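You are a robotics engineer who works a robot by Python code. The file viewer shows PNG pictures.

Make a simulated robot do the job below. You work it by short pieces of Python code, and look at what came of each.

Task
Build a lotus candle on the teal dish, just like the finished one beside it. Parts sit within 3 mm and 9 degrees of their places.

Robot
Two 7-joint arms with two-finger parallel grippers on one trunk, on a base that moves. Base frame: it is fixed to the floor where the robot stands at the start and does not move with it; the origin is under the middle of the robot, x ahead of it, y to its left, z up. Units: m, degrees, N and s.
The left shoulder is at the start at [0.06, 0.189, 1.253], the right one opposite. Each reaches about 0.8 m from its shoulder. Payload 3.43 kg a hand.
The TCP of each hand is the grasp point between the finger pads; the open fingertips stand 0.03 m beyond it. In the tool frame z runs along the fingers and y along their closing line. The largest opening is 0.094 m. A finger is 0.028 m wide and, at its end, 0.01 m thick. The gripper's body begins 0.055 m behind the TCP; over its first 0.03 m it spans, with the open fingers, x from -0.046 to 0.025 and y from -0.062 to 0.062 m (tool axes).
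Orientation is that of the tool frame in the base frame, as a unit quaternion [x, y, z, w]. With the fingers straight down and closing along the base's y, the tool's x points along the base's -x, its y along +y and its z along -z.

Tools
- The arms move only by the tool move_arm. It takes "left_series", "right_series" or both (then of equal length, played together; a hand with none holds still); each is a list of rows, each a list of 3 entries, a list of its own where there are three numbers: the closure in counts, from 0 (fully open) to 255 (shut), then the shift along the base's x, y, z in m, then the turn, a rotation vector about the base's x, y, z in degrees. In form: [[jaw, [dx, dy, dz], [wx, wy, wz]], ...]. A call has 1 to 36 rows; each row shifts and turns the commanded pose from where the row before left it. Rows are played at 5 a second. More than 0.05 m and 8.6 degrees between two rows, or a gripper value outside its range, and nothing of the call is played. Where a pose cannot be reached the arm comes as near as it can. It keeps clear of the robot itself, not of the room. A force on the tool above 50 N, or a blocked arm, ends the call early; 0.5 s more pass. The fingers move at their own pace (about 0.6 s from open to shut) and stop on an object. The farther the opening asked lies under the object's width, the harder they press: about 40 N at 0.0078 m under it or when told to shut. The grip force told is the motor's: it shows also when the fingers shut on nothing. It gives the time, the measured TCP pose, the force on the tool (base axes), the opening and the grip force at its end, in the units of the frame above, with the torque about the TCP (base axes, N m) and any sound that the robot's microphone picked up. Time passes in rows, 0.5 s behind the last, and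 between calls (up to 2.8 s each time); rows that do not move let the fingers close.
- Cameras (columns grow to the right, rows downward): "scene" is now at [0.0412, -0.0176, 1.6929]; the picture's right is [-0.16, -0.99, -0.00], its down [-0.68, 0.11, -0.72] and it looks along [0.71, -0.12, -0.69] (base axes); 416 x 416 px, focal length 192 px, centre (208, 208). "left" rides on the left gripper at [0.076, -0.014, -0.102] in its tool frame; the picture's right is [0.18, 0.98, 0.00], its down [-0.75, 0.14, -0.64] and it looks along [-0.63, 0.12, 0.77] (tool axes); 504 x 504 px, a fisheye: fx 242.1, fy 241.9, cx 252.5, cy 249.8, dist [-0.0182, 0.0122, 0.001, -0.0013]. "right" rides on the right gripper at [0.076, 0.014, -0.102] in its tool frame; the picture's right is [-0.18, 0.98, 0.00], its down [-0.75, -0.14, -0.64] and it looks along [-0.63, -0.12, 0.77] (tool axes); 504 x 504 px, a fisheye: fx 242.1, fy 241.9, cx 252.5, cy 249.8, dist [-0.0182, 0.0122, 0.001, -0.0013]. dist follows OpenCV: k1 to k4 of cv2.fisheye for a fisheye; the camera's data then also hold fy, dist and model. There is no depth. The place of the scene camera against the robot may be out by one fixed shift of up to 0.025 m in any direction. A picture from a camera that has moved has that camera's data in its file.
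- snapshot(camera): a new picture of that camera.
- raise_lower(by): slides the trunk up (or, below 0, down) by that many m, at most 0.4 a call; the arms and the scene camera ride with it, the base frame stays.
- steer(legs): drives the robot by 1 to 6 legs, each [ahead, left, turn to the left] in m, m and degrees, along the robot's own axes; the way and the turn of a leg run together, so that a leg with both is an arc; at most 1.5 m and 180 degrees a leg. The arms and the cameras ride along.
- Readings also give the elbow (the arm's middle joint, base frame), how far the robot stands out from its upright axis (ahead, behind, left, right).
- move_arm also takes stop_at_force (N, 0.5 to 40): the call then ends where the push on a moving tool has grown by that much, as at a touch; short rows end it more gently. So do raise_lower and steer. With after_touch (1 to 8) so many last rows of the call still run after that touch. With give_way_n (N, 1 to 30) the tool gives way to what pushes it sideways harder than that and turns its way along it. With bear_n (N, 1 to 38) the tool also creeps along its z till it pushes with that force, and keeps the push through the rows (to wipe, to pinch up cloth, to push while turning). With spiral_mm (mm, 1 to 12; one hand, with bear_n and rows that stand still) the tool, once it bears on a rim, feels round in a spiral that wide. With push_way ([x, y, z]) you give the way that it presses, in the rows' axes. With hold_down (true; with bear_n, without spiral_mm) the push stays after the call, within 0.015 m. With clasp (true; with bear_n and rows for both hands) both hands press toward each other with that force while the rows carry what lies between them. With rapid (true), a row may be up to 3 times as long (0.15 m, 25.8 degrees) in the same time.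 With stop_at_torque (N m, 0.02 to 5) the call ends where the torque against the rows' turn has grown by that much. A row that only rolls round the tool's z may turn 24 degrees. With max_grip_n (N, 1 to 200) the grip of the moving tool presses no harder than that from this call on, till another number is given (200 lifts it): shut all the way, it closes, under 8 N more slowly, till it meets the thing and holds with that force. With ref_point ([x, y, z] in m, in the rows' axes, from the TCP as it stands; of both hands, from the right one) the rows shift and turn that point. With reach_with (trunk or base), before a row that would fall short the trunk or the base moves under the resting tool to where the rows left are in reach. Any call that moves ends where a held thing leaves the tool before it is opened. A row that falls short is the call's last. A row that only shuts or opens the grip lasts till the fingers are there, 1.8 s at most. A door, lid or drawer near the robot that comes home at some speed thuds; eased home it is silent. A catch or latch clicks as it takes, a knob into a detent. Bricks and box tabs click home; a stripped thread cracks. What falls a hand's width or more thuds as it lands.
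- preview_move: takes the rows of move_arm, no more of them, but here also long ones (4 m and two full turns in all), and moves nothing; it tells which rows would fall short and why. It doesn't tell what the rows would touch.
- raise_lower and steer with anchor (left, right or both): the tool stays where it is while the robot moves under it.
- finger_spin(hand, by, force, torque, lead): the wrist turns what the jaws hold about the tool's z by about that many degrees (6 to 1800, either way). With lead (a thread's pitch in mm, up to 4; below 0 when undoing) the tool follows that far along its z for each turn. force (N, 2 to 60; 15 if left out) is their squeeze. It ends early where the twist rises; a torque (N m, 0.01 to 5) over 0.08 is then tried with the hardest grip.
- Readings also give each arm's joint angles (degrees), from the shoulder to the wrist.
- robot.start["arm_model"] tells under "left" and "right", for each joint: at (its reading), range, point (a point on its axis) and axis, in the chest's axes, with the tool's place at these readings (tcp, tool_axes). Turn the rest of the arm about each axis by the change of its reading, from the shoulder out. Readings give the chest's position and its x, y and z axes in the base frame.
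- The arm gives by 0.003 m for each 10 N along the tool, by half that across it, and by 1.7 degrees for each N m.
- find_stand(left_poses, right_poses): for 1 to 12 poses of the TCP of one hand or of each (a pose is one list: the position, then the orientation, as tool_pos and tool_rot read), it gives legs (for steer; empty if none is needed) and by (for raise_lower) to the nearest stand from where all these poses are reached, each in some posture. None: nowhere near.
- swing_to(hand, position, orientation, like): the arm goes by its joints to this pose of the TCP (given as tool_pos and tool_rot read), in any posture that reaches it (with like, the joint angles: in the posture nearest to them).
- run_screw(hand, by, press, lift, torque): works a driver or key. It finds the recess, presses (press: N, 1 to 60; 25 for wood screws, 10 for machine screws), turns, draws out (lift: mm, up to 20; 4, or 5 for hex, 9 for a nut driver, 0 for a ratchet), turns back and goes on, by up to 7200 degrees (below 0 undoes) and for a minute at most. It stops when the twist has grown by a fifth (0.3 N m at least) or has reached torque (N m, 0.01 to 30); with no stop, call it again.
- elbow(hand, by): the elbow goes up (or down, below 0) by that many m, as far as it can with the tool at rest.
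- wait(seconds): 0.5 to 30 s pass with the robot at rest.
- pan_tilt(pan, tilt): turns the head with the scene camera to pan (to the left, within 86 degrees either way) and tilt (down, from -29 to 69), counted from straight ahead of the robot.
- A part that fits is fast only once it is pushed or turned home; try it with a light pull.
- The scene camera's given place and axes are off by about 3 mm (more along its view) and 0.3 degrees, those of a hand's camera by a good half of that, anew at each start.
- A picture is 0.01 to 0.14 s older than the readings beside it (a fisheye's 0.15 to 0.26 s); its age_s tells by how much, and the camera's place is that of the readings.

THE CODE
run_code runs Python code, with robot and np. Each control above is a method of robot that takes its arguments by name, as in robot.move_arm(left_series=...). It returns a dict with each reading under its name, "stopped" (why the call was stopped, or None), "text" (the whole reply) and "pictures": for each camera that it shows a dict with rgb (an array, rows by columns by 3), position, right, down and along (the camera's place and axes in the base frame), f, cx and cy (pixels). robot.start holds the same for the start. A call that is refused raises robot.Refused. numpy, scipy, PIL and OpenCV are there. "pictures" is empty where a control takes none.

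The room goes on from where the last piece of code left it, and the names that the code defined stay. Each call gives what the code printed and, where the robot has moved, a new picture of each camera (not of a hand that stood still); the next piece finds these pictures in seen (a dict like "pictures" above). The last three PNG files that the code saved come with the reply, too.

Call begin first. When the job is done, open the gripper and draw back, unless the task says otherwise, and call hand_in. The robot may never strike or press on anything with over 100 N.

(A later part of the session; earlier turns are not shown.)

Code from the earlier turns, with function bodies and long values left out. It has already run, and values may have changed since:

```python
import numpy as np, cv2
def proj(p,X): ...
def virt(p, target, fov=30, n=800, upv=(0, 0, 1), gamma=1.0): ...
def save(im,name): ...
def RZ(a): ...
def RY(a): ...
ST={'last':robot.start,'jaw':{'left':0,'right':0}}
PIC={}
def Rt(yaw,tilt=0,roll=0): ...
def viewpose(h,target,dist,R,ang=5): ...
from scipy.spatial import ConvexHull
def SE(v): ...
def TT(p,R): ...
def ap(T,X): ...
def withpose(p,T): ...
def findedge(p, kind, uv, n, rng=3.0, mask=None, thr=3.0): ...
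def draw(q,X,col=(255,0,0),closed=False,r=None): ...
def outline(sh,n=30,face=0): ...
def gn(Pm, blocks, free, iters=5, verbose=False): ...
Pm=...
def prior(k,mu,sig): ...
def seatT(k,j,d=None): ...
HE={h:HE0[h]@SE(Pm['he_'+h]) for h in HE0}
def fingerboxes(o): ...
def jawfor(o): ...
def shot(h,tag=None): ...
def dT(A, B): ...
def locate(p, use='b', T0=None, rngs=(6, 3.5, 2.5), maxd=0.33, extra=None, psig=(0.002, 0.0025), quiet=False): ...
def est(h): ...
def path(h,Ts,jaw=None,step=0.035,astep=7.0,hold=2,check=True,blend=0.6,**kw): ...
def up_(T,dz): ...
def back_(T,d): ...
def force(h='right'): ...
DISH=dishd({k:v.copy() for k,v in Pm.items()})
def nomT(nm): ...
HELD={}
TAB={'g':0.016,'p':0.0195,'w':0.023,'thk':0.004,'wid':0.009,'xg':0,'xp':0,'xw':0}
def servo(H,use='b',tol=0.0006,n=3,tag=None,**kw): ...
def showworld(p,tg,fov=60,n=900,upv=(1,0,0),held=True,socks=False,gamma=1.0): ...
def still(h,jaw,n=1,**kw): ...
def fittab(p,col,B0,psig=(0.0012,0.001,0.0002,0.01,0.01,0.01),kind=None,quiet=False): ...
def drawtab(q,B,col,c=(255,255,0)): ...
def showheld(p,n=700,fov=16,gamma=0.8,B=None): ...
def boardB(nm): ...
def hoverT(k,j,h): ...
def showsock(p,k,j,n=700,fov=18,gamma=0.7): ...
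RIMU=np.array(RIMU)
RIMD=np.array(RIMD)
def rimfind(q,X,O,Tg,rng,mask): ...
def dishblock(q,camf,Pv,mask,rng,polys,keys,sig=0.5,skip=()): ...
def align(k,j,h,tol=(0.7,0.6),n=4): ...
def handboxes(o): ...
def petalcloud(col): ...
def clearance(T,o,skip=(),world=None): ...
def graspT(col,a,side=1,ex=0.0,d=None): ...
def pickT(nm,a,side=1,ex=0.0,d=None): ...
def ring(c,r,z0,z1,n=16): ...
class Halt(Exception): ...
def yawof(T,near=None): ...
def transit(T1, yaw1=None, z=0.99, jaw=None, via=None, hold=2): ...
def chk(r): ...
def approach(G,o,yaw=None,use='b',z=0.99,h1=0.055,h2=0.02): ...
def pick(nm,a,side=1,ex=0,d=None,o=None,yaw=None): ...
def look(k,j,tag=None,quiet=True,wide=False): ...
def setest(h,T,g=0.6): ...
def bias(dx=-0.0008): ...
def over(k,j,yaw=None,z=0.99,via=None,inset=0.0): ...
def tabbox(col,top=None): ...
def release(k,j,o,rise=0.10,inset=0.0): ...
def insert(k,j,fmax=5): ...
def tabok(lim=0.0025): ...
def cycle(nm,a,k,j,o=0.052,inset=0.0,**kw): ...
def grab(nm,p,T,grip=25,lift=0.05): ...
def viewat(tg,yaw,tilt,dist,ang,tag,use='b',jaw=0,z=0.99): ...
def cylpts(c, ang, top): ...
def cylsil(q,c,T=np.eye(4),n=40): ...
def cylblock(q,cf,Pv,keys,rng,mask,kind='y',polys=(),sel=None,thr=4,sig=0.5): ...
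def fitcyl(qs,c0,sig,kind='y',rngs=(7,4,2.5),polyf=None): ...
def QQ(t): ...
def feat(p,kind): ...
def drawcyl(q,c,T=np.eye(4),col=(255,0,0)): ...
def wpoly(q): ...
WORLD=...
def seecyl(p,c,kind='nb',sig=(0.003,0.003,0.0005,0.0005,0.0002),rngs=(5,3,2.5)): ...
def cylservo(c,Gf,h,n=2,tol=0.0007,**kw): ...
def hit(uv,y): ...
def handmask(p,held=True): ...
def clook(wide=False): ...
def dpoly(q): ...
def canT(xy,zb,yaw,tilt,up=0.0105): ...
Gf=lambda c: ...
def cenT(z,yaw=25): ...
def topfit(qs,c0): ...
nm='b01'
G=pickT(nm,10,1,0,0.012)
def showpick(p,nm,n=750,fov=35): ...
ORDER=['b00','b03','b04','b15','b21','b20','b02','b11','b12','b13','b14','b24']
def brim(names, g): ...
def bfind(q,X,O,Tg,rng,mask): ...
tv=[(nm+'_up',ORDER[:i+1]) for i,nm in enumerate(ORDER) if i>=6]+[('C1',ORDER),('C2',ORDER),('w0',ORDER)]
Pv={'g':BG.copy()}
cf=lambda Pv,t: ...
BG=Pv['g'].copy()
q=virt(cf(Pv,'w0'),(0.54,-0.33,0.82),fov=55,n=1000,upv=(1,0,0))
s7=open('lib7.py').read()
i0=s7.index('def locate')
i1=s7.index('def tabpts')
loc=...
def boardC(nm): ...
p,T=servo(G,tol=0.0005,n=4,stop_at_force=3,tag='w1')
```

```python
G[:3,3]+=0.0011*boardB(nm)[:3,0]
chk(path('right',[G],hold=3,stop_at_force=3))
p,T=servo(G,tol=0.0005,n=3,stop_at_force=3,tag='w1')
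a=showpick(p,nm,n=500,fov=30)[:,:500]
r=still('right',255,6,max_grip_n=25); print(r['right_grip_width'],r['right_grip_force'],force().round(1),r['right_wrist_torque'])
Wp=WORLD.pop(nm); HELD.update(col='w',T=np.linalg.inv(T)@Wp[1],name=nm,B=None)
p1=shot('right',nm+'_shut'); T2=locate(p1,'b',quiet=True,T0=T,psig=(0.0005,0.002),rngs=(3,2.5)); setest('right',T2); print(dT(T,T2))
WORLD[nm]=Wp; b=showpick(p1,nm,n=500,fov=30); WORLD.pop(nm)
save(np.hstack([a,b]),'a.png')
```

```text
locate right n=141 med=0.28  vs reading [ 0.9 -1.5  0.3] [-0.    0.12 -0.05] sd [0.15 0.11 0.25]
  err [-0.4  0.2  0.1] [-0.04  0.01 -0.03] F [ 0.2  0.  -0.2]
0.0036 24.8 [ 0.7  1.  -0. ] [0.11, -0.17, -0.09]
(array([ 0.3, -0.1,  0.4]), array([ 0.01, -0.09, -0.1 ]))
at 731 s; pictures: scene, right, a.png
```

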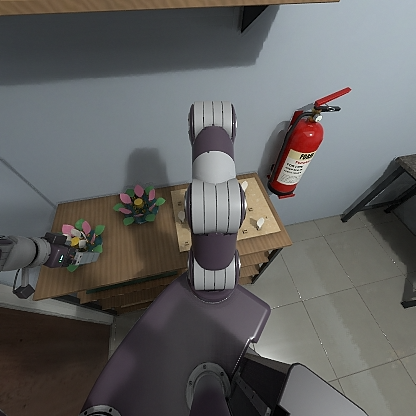

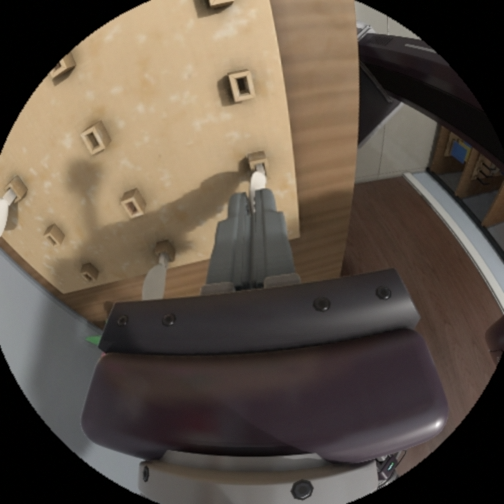

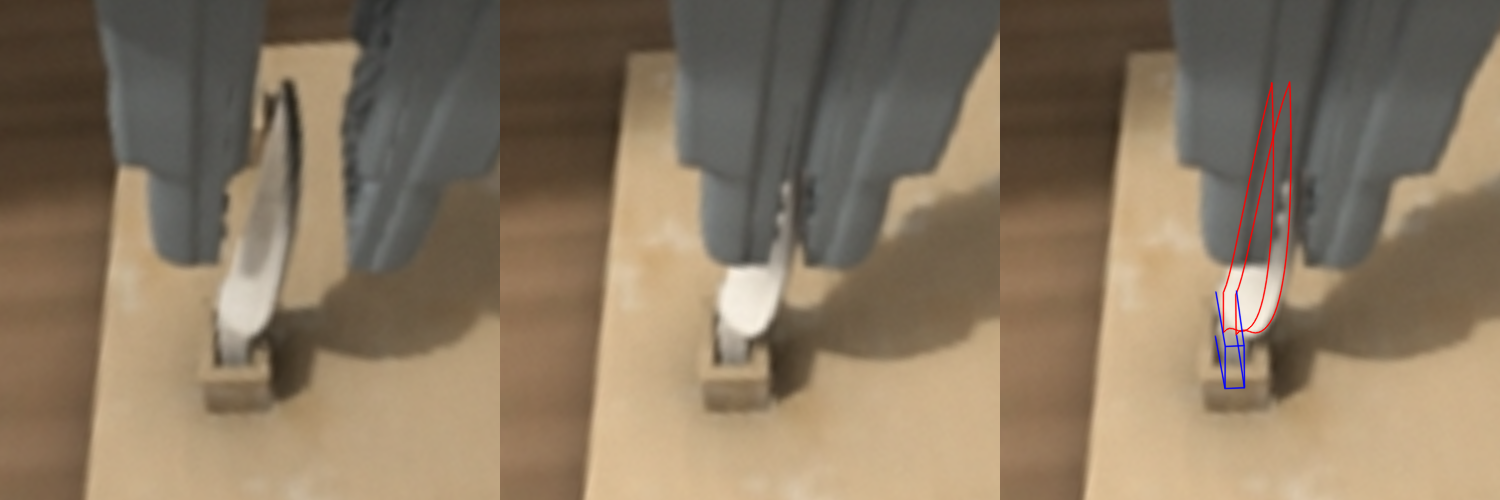

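```python
HELD['B0']=np.linalg.inv(T2)@boardC(nm); HELD['T']=np.linalg.inv(T2)@Wp[1]
r=path('right',[up_(T2,0.016)],step=0.0015,hold=3,stop_at_force=7,blend=0.3); print(force().round(1),r['right_wrist_torque'],r['right_grip_width'])
chk(r)
r=path('right',[up_(T2,0.06)],step=0.012,hold=3); print(force().round(1),r['right_wrist_torque'],r['right_grip_width'])
p=shot('right',nm+'_up'); setest('right',locate(p,'b'))
HELD['B']=HELD['B0']
save(showheld(p,n=700,fov=14),'a.png')
```

```text
[ 0.1  0.3 -0.3] [0.0, -0.01, 0.0] 0.0035
[-0.3 -0.1  0.4] [0.0, 0.01, 0.01] 0.0035
  locate right n=218 med=0.21  vs reading [ 0.  -1.7  0.1] [ 0.18 -0.02  0.03] sd [0.24 0.2  0.27]
at 735 s; pictures: scene, right, a.png
```

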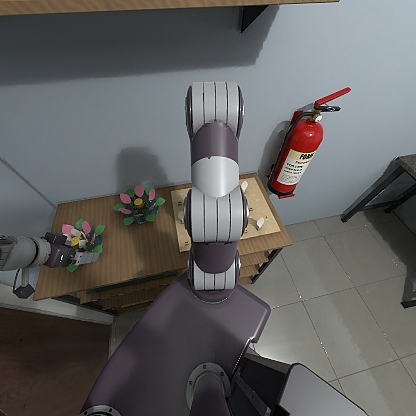

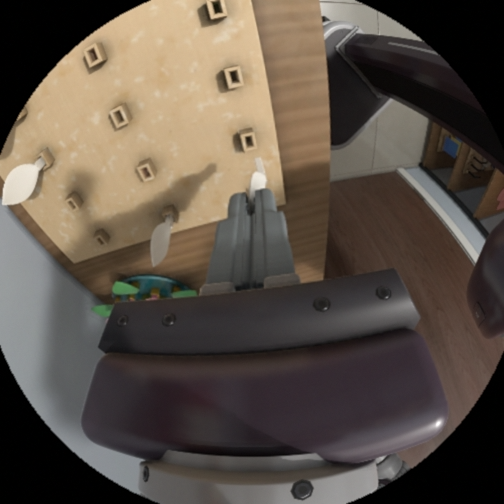

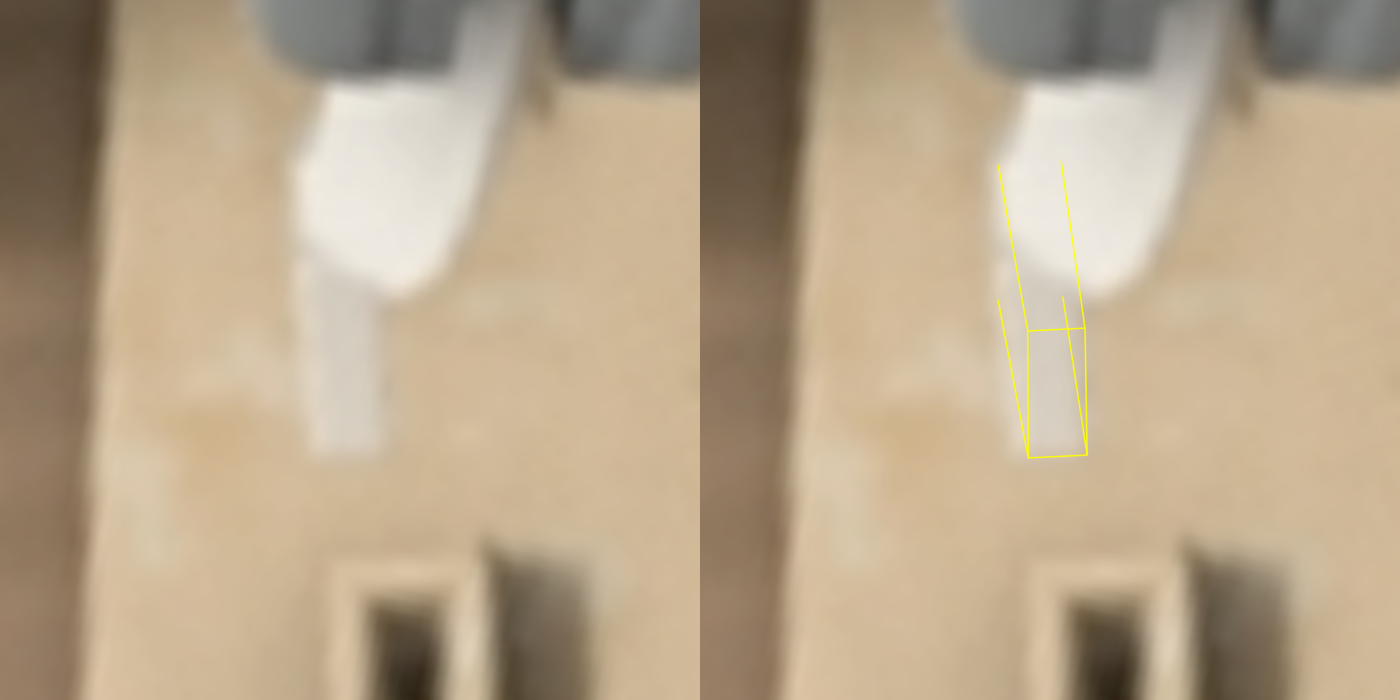

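```python
def tabsil(q,B,col):
    Xl=tabbox(col,TAB[col]-0.003 if col!='w' else 0.013); uv=proj(q,ap(B,Xl)); hv=ConvexHull(uv).vertices; U=[];N=[]
    for a,b in zip(hv,np.roll(hv,-1)):
        if a>=4 and b>=4: continue
        e=uv[b]-uv[a]; L=np.linalg.norm(e)
        if L<3.2: continue
        m=int(np.clip((L-2.4)/1.0,2,9))
        for t in np.linspace(1.5/L,1-1.5/L,m):
            U.append(Xl[a]*(1-t)+Xl[b]*t); N.append([e[1]/L,-e[0]/L])
    return np.array(U),np.array(N)
def fitwhite(p,B0,kind='w'):
    B=fittab(p,'w',B0,psig=(0.002,0.001,0.0002,0.005,0.005,0.005),kind=kind)
    d=(np.linalg.inv(B0)@B)[:3,3]     # a radial shift of the tab is a pitch about the pads, 60 mm above
    return B0@TT(d,RY(np.degrees(-d[0]/0.06)*0.7))
HELD['B']=fitwhite(p,HELD['B0']); a=showheld(p,n=500,fov=14)
Rs=RZ(25)@HELD['B'][:3,:3].T
transit(TT([0.60,-0.12,1.02],Rs),115,hold=3,z=1.02)
tg=ap(est('right')@HELD['B'],[[0,0,0.015]])[0]; R=Rt(-62,50); pl2=viewpose('left',tg,0.235,R,22); print(pl2,tg)
r=path('left',[TT(pl2+[-0.03,0.03,0.03],Rt(-45,35)),TT(pl2,R)],hold=3)
def leftshow(tag):
    L=shot('left',tag+'L'); Rp=shot('right',tag+'R'); Tb=Rp['T0']@HELD['B']
    v=virt(withpose(L,L['T0']@HE['left']),ap(Tb,[[0,0,0.03]])[0],fov=22,n=700,gamma=0.8); drawtab(v,Tb,'w',(255,0,0))
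    for bx in fingerboxes(0.0035)[::2]: draw(v,ap(Rp['T0'],bx)[:4],(255,255,0),True)
    return v['rgb']
b=leftshow('w2')
path('right',[TT([0.60,-0.12,1.02],RZ(-90)@Rs)],hold=3); ST['yaw']=25
c=leftshow('w3')
save(a,'a.png'); save(np.hstack([b,c]),'b.png')
```

```text
tab n=15 med=0.06 [-0.69  0.4   0.01] [-0. -0.  0.] bias px [0.33] sd [0.11 0.31 0.2 ]
[ 0.5514 -0.03    1.0149] [ 0.5843 -0.1217  0.9496]
at 743 s; pictures: scene, right, left, a.png, b.png
```

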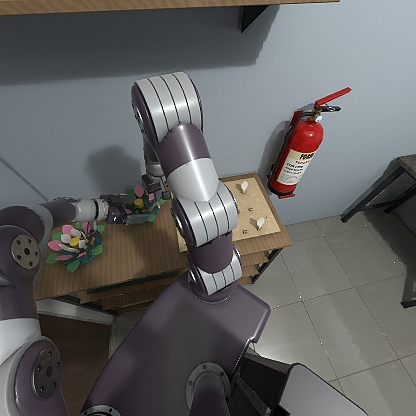

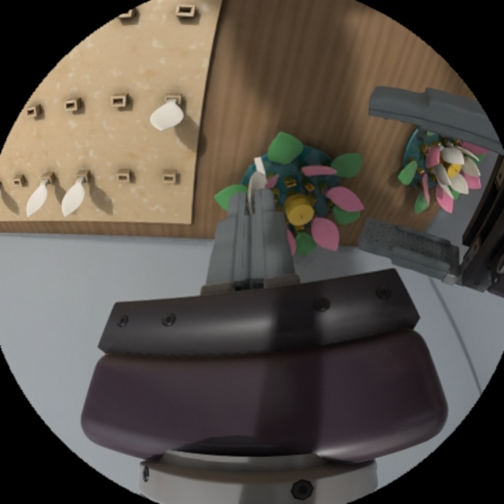

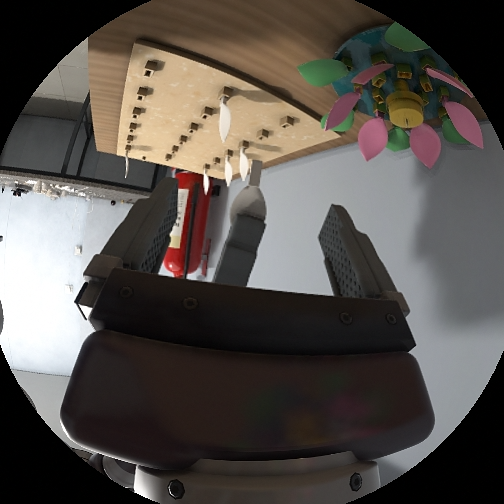

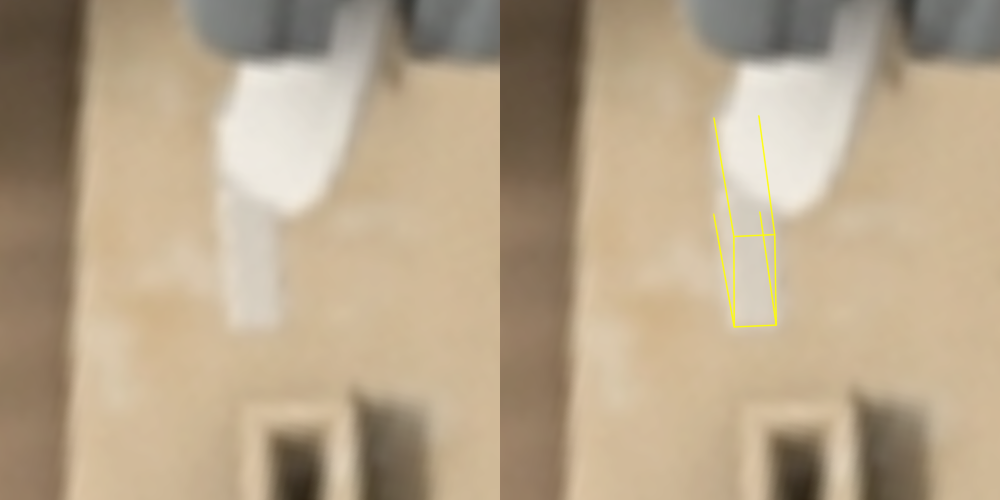

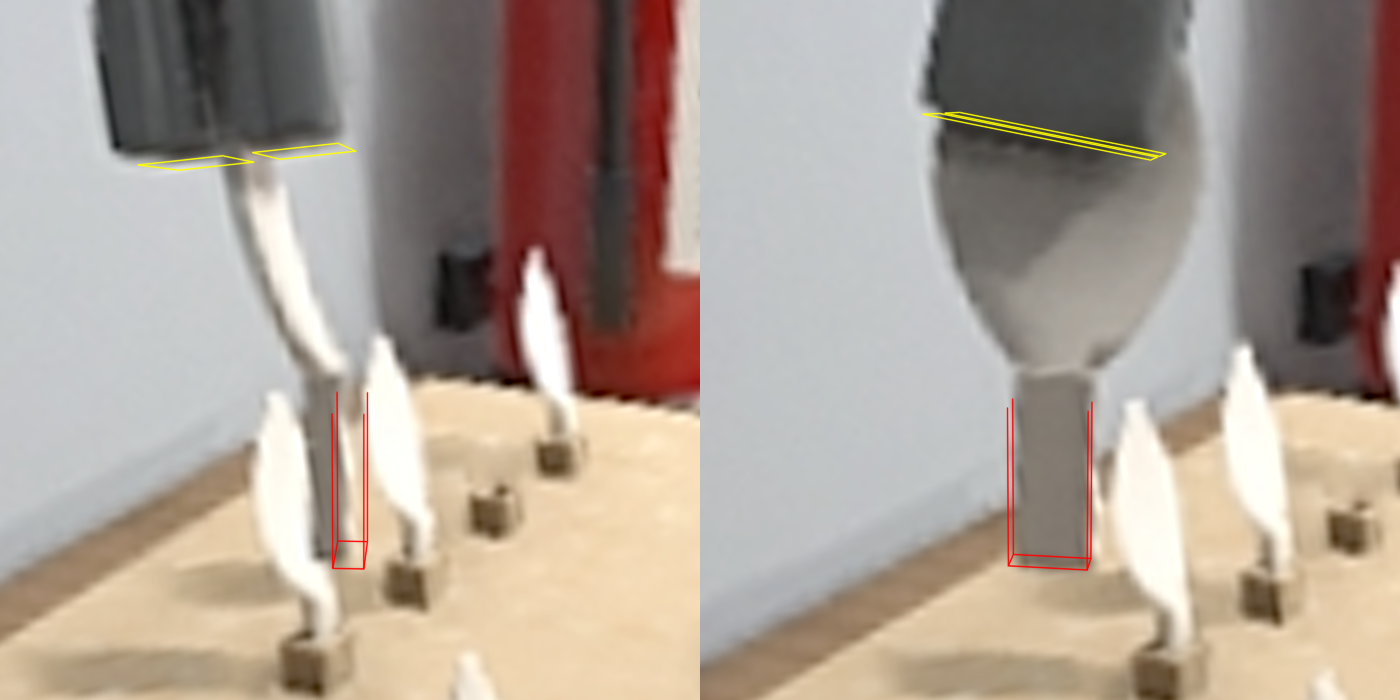

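```python
path('left',[TT(pl2+np.array([-0.05,0.04,0.04]),Rt(-45,35)),TT([0.40,0.12,1.05],Rt(-30,25))])
import inspect
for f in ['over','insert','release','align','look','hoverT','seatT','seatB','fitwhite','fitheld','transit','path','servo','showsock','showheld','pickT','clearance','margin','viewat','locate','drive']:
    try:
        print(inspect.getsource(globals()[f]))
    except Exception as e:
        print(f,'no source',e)
```

```text
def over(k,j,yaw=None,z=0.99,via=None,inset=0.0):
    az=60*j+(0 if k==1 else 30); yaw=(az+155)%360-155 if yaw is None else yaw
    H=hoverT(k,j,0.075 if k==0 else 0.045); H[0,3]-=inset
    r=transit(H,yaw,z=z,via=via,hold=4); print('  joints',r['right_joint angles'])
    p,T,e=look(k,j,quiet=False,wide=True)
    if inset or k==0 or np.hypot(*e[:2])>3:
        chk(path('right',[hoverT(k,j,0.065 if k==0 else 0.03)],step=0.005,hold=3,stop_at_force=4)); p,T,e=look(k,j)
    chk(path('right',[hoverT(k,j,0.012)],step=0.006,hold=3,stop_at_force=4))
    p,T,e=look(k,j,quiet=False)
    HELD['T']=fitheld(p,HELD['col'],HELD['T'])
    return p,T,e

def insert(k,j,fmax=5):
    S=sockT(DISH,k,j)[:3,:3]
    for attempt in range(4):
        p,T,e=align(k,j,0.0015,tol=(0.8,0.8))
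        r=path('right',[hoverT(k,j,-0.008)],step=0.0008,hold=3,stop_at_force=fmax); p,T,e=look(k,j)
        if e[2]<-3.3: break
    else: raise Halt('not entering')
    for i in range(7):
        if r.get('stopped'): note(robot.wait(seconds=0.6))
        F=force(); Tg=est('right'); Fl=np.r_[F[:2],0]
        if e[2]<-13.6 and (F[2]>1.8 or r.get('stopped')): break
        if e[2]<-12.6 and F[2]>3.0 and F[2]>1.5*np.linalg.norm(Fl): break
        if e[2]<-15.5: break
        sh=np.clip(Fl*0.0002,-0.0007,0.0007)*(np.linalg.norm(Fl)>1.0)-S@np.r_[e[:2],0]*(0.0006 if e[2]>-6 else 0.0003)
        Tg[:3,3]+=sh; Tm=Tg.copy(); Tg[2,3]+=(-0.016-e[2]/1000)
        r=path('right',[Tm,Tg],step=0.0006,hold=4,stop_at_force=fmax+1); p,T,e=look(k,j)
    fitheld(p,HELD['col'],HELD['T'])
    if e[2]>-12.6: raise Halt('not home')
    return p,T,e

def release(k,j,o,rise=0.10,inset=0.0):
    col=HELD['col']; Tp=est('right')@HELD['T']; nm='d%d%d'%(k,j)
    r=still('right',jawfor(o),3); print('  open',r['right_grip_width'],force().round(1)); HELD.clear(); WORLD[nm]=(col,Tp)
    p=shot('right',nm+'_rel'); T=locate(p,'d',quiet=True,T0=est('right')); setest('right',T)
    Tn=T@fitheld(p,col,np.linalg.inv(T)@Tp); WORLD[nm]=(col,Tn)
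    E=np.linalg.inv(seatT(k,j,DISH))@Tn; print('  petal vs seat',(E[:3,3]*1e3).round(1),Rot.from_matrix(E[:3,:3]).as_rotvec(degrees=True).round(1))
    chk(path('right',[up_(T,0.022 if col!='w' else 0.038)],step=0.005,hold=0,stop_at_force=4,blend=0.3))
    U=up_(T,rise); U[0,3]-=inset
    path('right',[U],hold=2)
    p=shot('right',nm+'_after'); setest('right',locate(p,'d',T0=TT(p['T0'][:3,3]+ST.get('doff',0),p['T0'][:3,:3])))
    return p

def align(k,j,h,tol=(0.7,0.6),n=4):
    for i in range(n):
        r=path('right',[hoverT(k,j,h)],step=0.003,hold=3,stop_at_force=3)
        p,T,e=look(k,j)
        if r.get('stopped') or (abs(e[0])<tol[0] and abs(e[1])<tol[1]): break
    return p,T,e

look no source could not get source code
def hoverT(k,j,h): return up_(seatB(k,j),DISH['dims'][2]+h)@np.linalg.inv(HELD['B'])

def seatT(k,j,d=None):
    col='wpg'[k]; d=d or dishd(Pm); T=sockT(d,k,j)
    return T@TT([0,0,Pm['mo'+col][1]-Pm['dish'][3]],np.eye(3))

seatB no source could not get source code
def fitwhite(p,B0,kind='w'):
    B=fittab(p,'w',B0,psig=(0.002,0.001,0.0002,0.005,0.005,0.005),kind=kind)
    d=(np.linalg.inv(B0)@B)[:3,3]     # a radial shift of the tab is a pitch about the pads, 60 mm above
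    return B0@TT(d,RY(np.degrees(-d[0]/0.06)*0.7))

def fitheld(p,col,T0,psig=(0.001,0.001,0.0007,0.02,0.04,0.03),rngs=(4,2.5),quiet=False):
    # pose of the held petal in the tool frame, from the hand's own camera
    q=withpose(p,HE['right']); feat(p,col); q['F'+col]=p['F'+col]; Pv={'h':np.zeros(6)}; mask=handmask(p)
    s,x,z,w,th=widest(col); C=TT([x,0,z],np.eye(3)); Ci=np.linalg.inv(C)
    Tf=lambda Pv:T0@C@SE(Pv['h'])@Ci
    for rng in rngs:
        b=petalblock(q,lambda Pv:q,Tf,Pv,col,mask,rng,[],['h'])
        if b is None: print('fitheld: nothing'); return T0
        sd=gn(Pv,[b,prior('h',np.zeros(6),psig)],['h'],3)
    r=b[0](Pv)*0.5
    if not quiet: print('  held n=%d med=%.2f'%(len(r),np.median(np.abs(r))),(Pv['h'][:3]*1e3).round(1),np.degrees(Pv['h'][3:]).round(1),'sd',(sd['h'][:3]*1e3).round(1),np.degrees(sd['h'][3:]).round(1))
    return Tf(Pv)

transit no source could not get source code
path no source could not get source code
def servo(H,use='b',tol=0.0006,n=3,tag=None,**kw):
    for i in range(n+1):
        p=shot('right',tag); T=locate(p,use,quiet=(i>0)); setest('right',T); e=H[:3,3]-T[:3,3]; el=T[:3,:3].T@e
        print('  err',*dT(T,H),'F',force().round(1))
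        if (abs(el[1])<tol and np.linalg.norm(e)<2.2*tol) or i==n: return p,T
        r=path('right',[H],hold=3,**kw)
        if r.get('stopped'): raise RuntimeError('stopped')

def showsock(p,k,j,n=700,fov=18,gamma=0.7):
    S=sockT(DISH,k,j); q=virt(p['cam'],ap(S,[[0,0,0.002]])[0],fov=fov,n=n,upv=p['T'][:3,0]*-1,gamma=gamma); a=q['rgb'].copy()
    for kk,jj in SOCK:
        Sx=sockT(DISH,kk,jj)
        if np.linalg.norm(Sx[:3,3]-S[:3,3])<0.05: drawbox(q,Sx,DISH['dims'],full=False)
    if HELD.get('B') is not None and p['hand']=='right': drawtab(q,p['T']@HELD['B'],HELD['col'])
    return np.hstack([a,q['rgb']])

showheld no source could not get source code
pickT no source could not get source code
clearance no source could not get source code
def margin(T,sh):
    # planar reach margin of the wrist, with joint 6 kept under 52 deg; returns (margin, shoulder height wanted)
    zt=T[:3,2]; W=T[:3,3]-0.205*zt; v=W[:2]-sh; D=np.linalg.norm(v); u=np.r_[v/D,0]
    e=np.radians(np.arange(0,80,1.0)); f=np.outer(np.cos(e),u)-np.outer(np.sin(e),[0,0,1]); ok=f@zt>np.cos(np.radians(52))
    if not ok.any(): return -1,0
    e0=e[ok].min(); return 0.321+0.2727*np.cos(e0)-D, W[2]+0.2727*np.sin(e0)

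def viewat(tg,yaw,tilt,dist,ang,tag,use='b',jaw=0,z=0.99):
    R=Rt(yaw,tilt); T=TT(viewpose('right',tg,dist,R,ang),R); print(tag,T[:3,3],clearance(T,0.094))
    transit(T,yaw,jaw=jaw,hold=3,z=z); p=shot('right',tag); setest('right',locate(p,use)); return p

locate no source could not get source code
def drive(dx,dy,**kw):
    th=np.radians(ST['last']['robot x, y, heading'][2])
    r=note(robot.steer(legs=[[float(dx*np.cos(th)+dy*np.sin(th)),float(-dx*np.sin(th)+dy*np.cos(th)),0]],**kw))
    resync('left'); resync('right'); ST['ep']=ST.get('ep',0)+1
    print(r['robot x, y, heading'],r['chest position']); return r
at 746 s; pictures: scene, left
```

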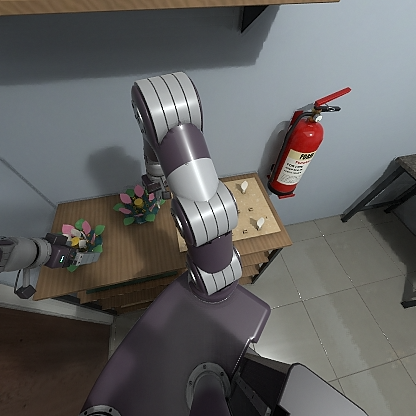

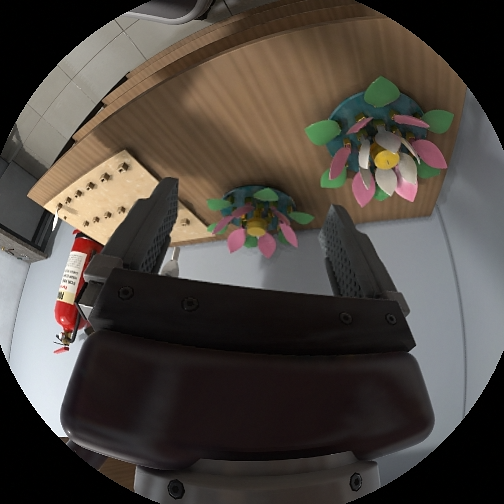

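```python
import os,glob,re
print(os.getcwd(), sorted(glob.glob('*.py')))
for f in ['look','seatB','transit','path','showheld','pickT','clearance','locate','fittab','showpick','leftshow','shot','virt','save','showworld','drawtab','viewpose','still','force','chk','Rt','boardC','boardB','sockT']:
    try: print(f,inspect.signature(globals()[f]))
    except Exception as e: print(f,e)
src=''
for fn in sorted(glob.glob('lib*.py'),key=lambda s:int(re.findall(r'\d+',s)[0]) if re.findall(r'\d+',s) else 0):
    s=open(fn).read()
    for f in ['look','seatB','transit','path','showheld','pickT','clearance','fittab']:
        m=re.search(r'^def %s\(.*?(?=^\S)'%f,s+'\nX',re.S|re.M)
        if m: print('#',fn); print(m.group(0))
print(DISH)
H=hoverT(0,4,0.075); print(H.round(4)); print(est('right').round(4))
```

```text
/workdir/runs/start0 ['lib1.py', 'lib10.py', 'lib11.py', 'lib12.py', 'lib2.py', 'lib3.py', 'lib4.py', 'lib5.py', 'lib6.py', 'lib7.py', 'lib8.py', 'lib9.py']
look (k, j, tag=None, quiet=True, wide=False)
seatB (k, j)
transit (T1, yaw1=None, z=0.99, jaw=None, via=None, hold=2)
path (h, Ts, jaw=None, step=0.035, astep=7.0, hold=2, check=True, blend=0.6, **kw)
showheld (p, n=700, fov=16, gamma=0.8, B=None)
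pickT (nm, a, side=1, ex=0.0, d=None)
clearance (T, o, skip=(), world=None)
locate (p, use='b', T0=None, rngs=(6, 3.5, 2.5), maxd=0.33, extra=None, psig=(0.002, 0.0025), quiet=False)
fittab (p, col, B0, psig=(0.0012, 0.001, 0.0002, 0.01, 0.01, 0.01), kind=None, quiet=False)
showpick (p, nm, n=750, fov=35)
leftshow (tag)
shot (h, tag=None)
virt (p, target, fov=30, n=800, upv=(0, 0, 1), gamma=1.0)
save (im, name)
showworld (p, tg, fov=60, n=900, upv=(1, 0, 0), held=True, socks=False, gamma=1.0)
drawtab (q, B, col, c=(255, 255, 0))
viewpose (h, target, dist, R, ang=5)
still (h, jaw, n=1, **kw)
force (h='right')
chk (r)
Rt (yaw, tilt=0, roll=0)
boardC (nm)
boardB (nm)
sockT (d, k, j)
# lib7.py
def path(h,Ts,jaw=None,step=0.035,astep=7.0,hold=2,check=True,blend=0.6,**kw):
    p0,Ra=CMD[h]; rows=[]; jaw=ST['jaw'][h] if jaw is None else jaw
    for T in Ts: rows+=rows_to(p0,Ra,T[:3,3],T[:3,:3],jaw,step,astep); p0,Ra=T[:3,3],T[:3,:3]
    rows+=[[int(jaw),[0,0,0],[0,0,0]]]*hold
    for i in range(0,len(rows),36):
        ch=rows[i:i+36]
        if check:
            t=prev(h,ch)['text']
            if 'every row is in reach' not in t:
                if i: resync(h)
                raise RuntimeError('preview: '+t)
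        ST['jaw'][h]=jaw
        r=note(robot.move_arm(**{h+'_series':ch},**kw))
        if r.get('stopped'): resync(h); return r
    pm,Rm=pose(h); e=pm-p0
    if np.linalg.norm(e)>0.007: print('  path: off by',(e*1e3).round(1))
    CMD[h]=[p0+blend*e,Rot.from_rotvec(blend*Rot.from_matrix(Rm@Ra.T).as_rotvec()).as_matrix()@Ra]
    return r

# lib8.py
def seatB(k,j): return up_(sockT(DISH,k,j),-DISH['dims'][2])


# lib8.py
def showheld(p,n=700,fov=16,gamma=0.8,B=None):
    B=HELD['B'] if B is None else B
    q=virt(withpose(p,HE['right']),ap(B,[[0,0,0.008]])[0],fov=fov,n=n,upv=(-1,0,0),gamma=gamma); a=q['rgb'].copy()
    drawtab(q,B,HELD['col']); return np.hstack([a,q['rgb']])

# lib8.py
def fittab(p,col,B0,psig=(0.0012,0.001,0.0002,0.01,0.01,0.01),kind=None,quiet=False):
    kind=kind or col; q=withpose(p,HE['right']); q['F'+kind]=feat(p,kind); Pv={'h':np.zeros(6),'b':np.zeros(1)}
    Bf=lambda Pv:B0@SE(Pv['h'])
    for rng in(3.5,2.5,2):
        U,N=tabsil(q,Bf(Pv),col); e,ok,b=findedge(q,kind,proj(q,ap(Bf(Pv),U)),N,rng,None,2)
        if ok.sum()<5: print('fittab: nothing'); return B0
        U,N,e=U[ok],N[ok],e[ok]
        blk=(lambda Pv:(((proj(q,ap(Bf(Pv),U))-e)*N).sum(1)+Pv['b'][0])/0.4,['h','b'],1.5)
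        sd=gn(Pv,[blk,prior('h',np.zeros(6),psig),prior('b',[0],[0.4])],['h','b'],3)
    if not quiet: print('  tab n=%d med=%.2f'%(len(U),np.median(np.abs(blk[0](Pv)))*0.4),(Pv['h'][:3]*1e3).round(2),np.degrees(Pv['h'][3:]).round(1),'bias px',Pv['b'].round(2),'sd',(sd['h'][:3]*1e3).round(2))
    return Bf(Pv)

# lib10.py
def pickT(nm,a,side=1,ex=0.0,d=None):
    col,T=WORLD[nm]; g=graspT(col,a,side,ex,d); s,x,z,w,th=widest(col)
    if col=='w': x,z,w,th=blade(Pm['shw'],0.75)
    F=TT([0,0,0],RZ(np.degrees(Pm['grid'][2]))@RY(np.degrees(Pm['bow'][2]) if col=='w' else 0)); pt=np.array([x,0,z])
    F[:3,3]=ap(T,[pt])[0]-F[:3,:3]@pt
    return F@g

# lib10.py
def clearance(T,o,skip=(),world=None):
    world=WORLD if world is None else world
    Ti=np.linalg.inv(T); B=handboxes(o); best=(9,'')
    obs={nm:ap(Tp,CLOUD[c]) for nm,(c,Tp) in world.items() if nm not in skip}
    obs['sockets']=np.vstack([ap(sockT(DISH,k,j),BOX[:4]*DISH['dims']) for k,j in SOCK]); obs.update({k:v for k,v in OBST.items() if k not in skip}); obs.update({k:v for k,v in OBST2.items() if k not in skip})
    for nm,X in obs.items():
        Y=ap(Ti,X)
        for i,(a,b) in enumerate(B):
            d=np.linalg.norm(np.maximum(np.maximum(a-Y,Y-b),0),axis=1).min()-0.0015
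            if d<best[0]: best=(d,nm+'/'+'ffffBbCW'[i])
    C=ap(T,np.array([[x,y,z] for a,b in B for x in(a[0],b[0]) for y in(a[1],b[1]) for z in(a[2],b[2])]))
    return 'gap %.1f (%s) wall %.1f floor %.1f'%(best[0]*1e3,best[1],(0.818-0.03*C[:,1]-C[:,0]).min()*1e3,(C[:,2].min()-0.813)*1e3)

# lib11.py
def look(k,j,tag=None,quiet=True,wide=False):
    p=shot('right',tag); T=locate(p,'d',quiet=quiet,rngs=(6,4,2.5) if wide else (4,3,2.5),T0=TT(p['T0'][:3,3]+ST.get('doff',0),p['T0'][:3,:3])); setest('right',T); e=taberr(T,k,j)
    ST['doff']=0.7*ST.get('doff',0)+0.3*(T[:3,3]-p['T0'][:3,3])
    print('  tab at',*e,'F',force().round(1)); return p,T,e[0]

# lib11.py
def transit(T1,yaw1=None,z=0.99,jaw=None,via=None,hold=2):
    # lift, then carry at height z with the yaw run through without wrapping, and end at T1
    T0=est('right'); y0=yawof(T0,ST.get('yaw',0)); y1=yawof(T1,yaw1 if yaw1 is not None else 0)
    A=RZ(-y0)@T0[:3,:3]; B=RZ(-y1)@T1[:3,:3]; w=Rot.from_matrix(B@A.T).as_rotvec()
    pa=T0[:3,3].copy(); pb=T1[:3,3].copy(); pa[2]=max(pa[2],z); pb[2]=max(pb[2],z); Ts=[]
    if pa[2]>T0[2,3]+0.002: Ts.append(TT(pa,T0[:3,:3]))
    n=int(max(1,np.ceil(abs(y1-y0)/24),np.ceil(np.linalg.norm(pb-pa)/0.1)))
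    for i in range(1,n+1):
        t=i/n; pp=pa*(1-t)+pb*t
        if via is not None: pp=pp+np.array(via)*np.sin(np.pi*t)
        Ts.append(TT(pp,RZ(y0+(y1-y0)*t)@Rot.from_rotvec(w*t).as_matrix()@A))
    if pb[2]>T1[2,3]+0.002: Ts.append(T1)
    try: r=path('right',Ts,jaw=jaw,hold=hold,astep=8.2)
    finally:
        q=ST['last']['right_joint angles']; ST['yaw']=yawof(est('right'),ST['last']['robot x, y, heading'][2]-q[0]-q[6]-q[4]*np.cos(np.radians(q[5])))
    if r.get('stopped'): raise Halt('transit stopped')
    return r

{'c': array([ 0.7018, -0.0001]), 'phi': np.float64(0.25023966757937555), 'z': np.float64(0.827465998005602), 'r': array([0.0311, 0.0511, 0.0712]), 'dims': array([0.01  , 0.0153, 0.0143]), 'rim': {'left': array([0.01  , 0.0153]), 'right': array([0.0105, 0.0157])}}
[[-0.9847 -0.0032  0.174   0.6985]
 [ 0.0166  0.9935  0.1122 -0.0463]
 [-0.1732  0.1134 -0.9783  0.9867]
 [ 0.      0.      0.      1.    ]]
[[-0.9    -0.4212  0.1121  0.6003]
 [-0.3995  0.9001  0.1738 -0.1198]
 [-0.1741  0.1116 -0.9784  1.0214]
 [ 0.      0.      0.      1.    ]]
at 746 s; pictures: none, as the robot has not moved
```

```python
def overw(k,j,yaw,z=1.02,via=None,inset=0.0):
    H=hoverT(k,j,0.085); H[0,3]-=inset
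    r=transit(H,yaw,z=z,via=via,hold=4); print('  joints',r['right_joint angles'])
    p,T,e=look(k,j,quiet=False,wide=True)
    chk(path('right',[hoverT(k,j,0.07)],step=0.005,hold=3,stop_at_force=4)); p,T,e=look(k,j)
    return p,T,e
p,T,e=overw(0,4,0)
for h in (0.06,0.04,0.02,0.0,-0.0143): print(h,clearance(hoverT(0,4,h),0.004), clearance(hoverT(0,4,h),0.014))
save(showsock(p,0,4,fov=35),'a.png')
```

```text
joints [19.7, 36.9, 10.4, 88.7, 2.7, 32.4, 23.0]
  locate right n=474 med=0.16  vs reading [0.3 0.  0.4] [-0.09 -0.06 -0.23] sd [0.3  0.31 0.27]
  tab at [-0.47  1.62 85.07] [-0.1 -0.3 -0.2] F [ 0.2  0.1 -0.2]
  tab at [-0.03 -0.1  70.16] [-0.1  0.1 -0.3] F [ 0.3  0.2 -0.2]
0.06 gap 65.8 (d14/f) wall 80.7 floor 125.5 gap 63.8 (d14/f) wall 80.7 floor 125.0
0.04 gap 50.5 (d15/f) wall 80.7 floor 105.5 gap 48.2 (d15/f) wall 80.7 floor 105.0
0.02 gap 36.9 (d15/f) wall 80.7 floor 85.5 gap 33.8 (d15/f) wall 80.7 floor 85.0
0.0 gap 20.6 (cup/f) wall 80.7 floor 65.5 gap 18.4 (cup/f) wall 80.7 floor 65.0
-0.0143 gap 11.7 (cup/f) wall 80.7 floor 51.2 gap 7.5 (cup/f) wall 80.7 floor 50.7
at 749 s; pictures: scene, right, a.png
```

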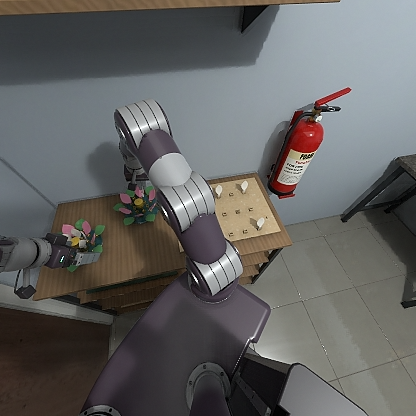

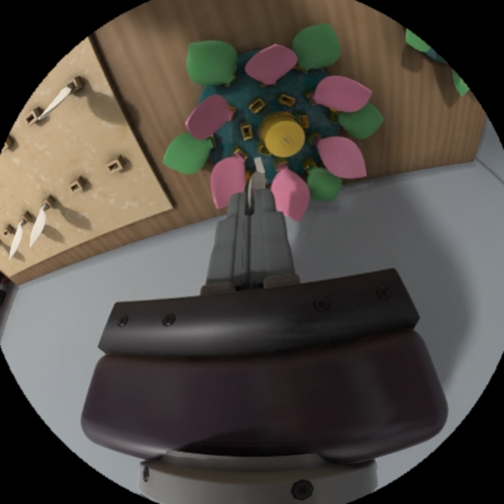

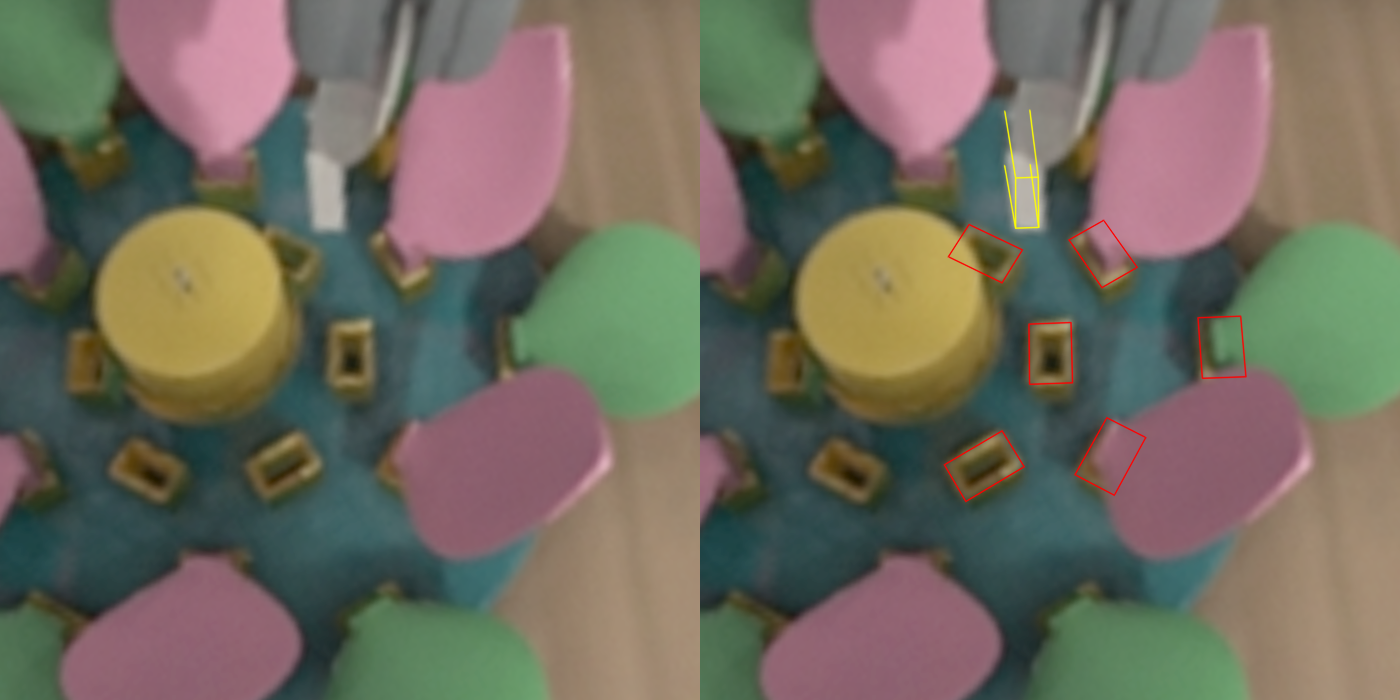

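```python
for h in (0.035,0.012,0.003):
    chk(path('right',[hoverT(0,4,h)],step=0.005,hold=3,stop_at_force=3)); p,T,e=look(0,4)
save(showsock(p,0,4,fov=16),'a.png')
```

```text
tab at [-0.41 -0.32 33.59] [-0.2  0.1 -0.2] F [-0.4 -0.2 -0.3]
  tab at [-0.31  0.26 11.93] [ 0.2 -0.1  0.2] F [-0.   0.1 -0. ]
  tab at [ 0.28 -0.06  3.79] [ 0.1 -0.  -0.3] F [-0.   0.1 -0.1]
at 755 s; pictures: scene, right, a.png
```

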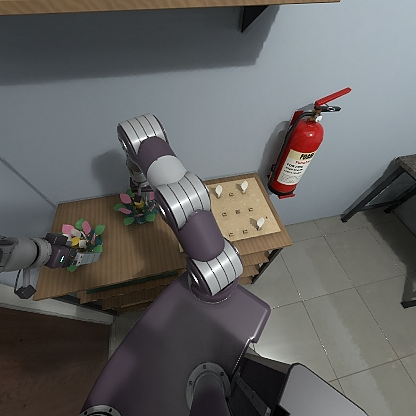

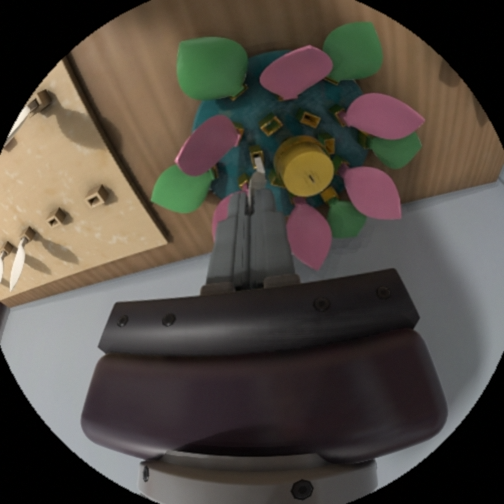

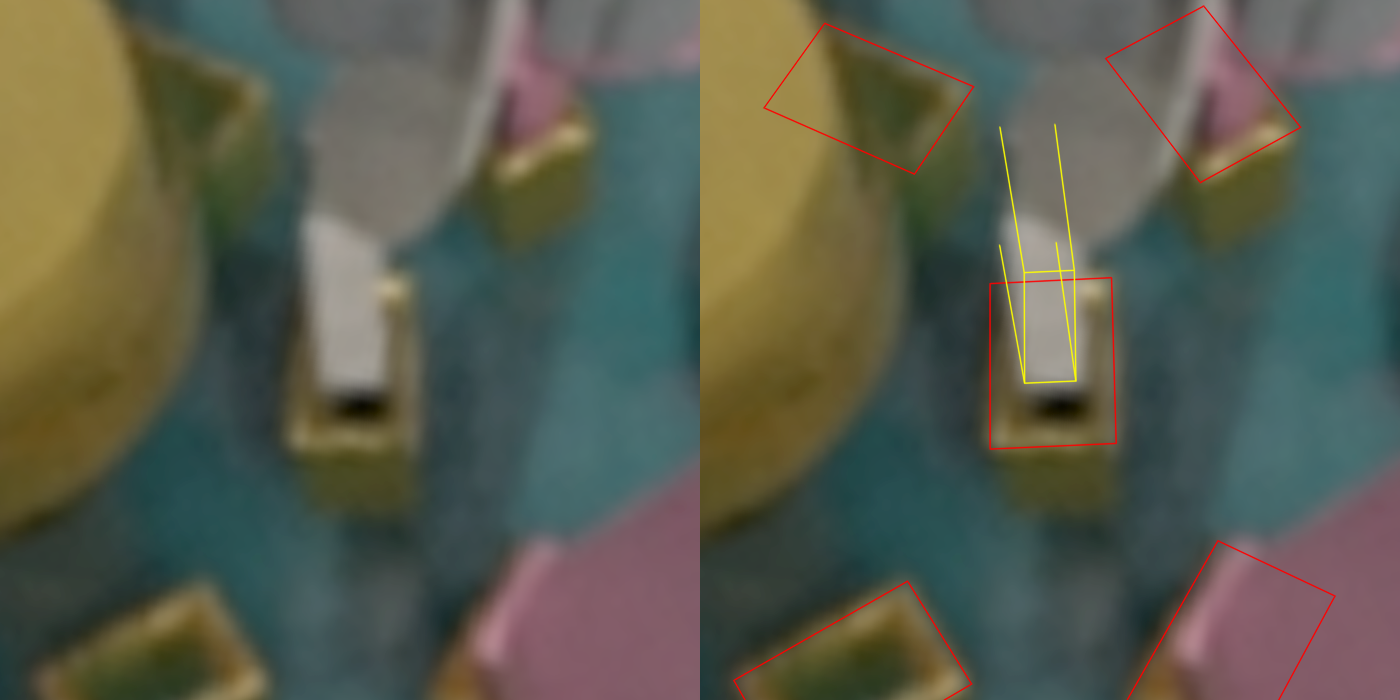

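```python
p,T,e=insert(0,4)
print(ST['last']['right_torque'] if 'right_torque' in ST['last'] else [k for k in ST['last'].keys()])
print(fittab(p,'w',HELD['B'],kind='w') is not None)
save(showsock(p,0,4,fov=16),'a.png')
```

```text
tab at [0.1  0.09 1.67] [-0.  -0.   0.2] F [-0.1 -0.1  0.2]
  tab at [ 0.01  0.49 -7.45] [ 0.3  0.2 -0.4] F [1.7 1.4 1.3]
  tab at [ -0.34   0.49 -15.06] [ 0.3  0.2 -0.4] F [1.1 1.1 2.9]
  held n=5 med=0.25 [ 0.3 -0.6 -0.2] [-0.2  1.9  0.5] sd [0.5 0.5 0.7] [1.1 1.9 1.6]
['stopped', 'text', 'clock', 'left_tool_pos', 'left_tool_rot', 'left_contact_force', 'left_mean force', 'left_wrist_torque', 'left_grip_width', 'left_grip_force', 'left_joint angles', 'left_elbow', 'right_tool_pos', 'right_tool_rot', 'right_contact_force', 'right_mean force', 'right_wrist_torque', 'right_grip_width', 'right_grip_force', 'right_joint angles', 'right_elbow', "right joints allow a turn about the tool's z of", 'trunk travel left (down, up)', 'robot x, y, heading', 'stands out', 'chest position', 'chest axes', 'head pan, tilt', 'pictures']
  tab n=7 med=0.08 [ 0.51 -0.04 -0.  ] [-0. -0.  0.] bias px [-0.09] sd [0.19 0.94 0.2 ]
True
at 763 s; pictures: scene, right, a.png
```

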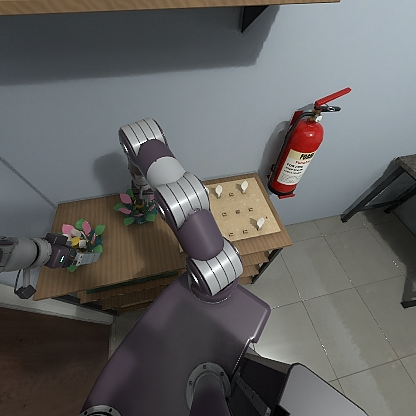

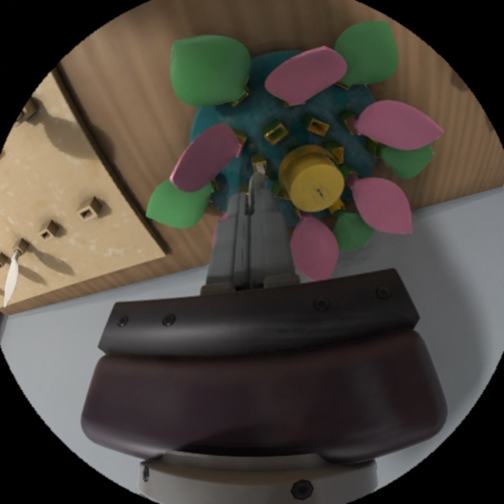

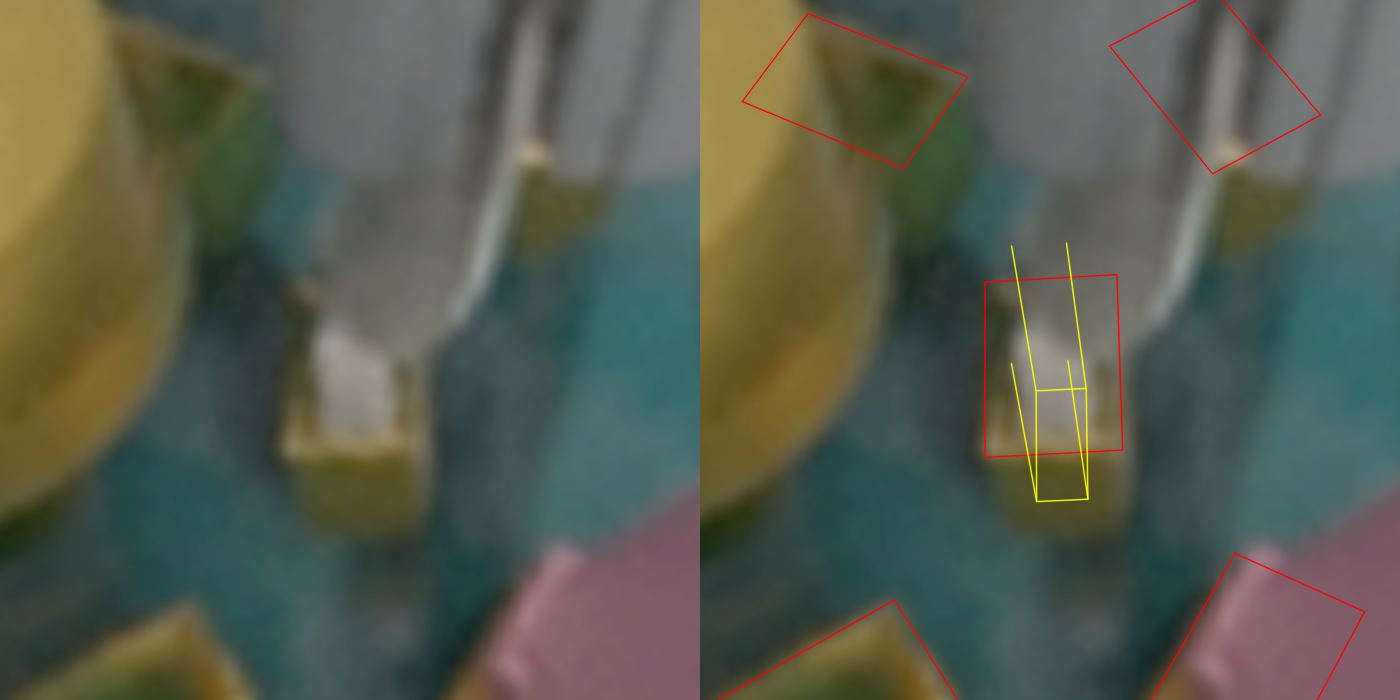

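```python
print(ST['last']['right_wrist_torque'])
r=path('right',[up_(est('right'),-0.0012)],step=0.0004,hold=4,stop_at_force=4); print(r.get('stopped')); p,T,e=look(0,4)
print(ST['last']['right_wrist_torque'])
```

```text
[0.09, -0.03, -0.01]
None
  tab at [ -0.33   0.51 -15.15] [ 0.1  0.2 -0.4] F [-0.3  0.5  5. ]
[0.09, 0.02, -0.04]
at 765 s; pictures: scene
```

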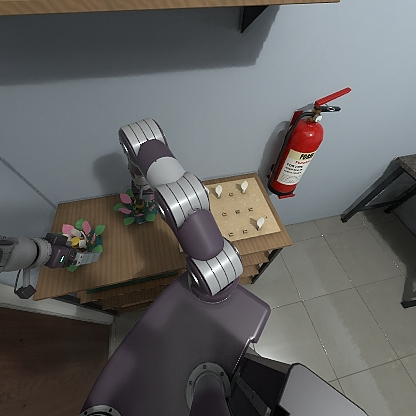

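```python
def releasew(j,o=0.014,rise=0.075,inset=0.0):
    nm='d0%d'%j
    r=still('right',jawfor(o),3); print('  open',r['right_grip_width'],force().round(1)); HELD.clear(); WORLD[nm]=('w',seatT(0,j,DISH))
    p=shot('right',nm+'_rel'); T=locate(p,'d',quiet=True,T0=est('right')); setest('right',T)
    # leave along the blade's own direction: the tool's lean across the fingers is kept, the lean along them is dropped
    y=T[:3,1]; u=np.array([0,0,1.0]); u=u-y*(u@y); u/=np.linalg.norm(u)
    U=T.copy(); U[:3,3]+=u*0.04
    chk(path('right',[U],step=0.005,hold=0,stop_at_force=3,blend=0.3))
    U=up_(U,rise-0.04); U[0,3]-=inset
    path('right',[U],hold=3)
    q=shot('right',nm+'_after'); setest('right',locate(q,'d',T0=TT(q['T0'][:3,3]+ST.get('doff',0),q['T0'][:3,:3])))
    return p,q
p,q=releasew(4)
save(showworld(q,np.r_[DISH['c'],0.86],fov=50),'a.png'); save(showsock(p,0,4,fov=30),'b.png')
```

```text
open 0.0135 [0.1 0.2 0.3]
  locate right n=451 med=0.16  vs reading [0.9 0.2 0.6] [-0.19 -0.11 -0.29] sd [0.23 0.24 0.25]
at 769 s; pictures: scene, right, a.png, b.png
```

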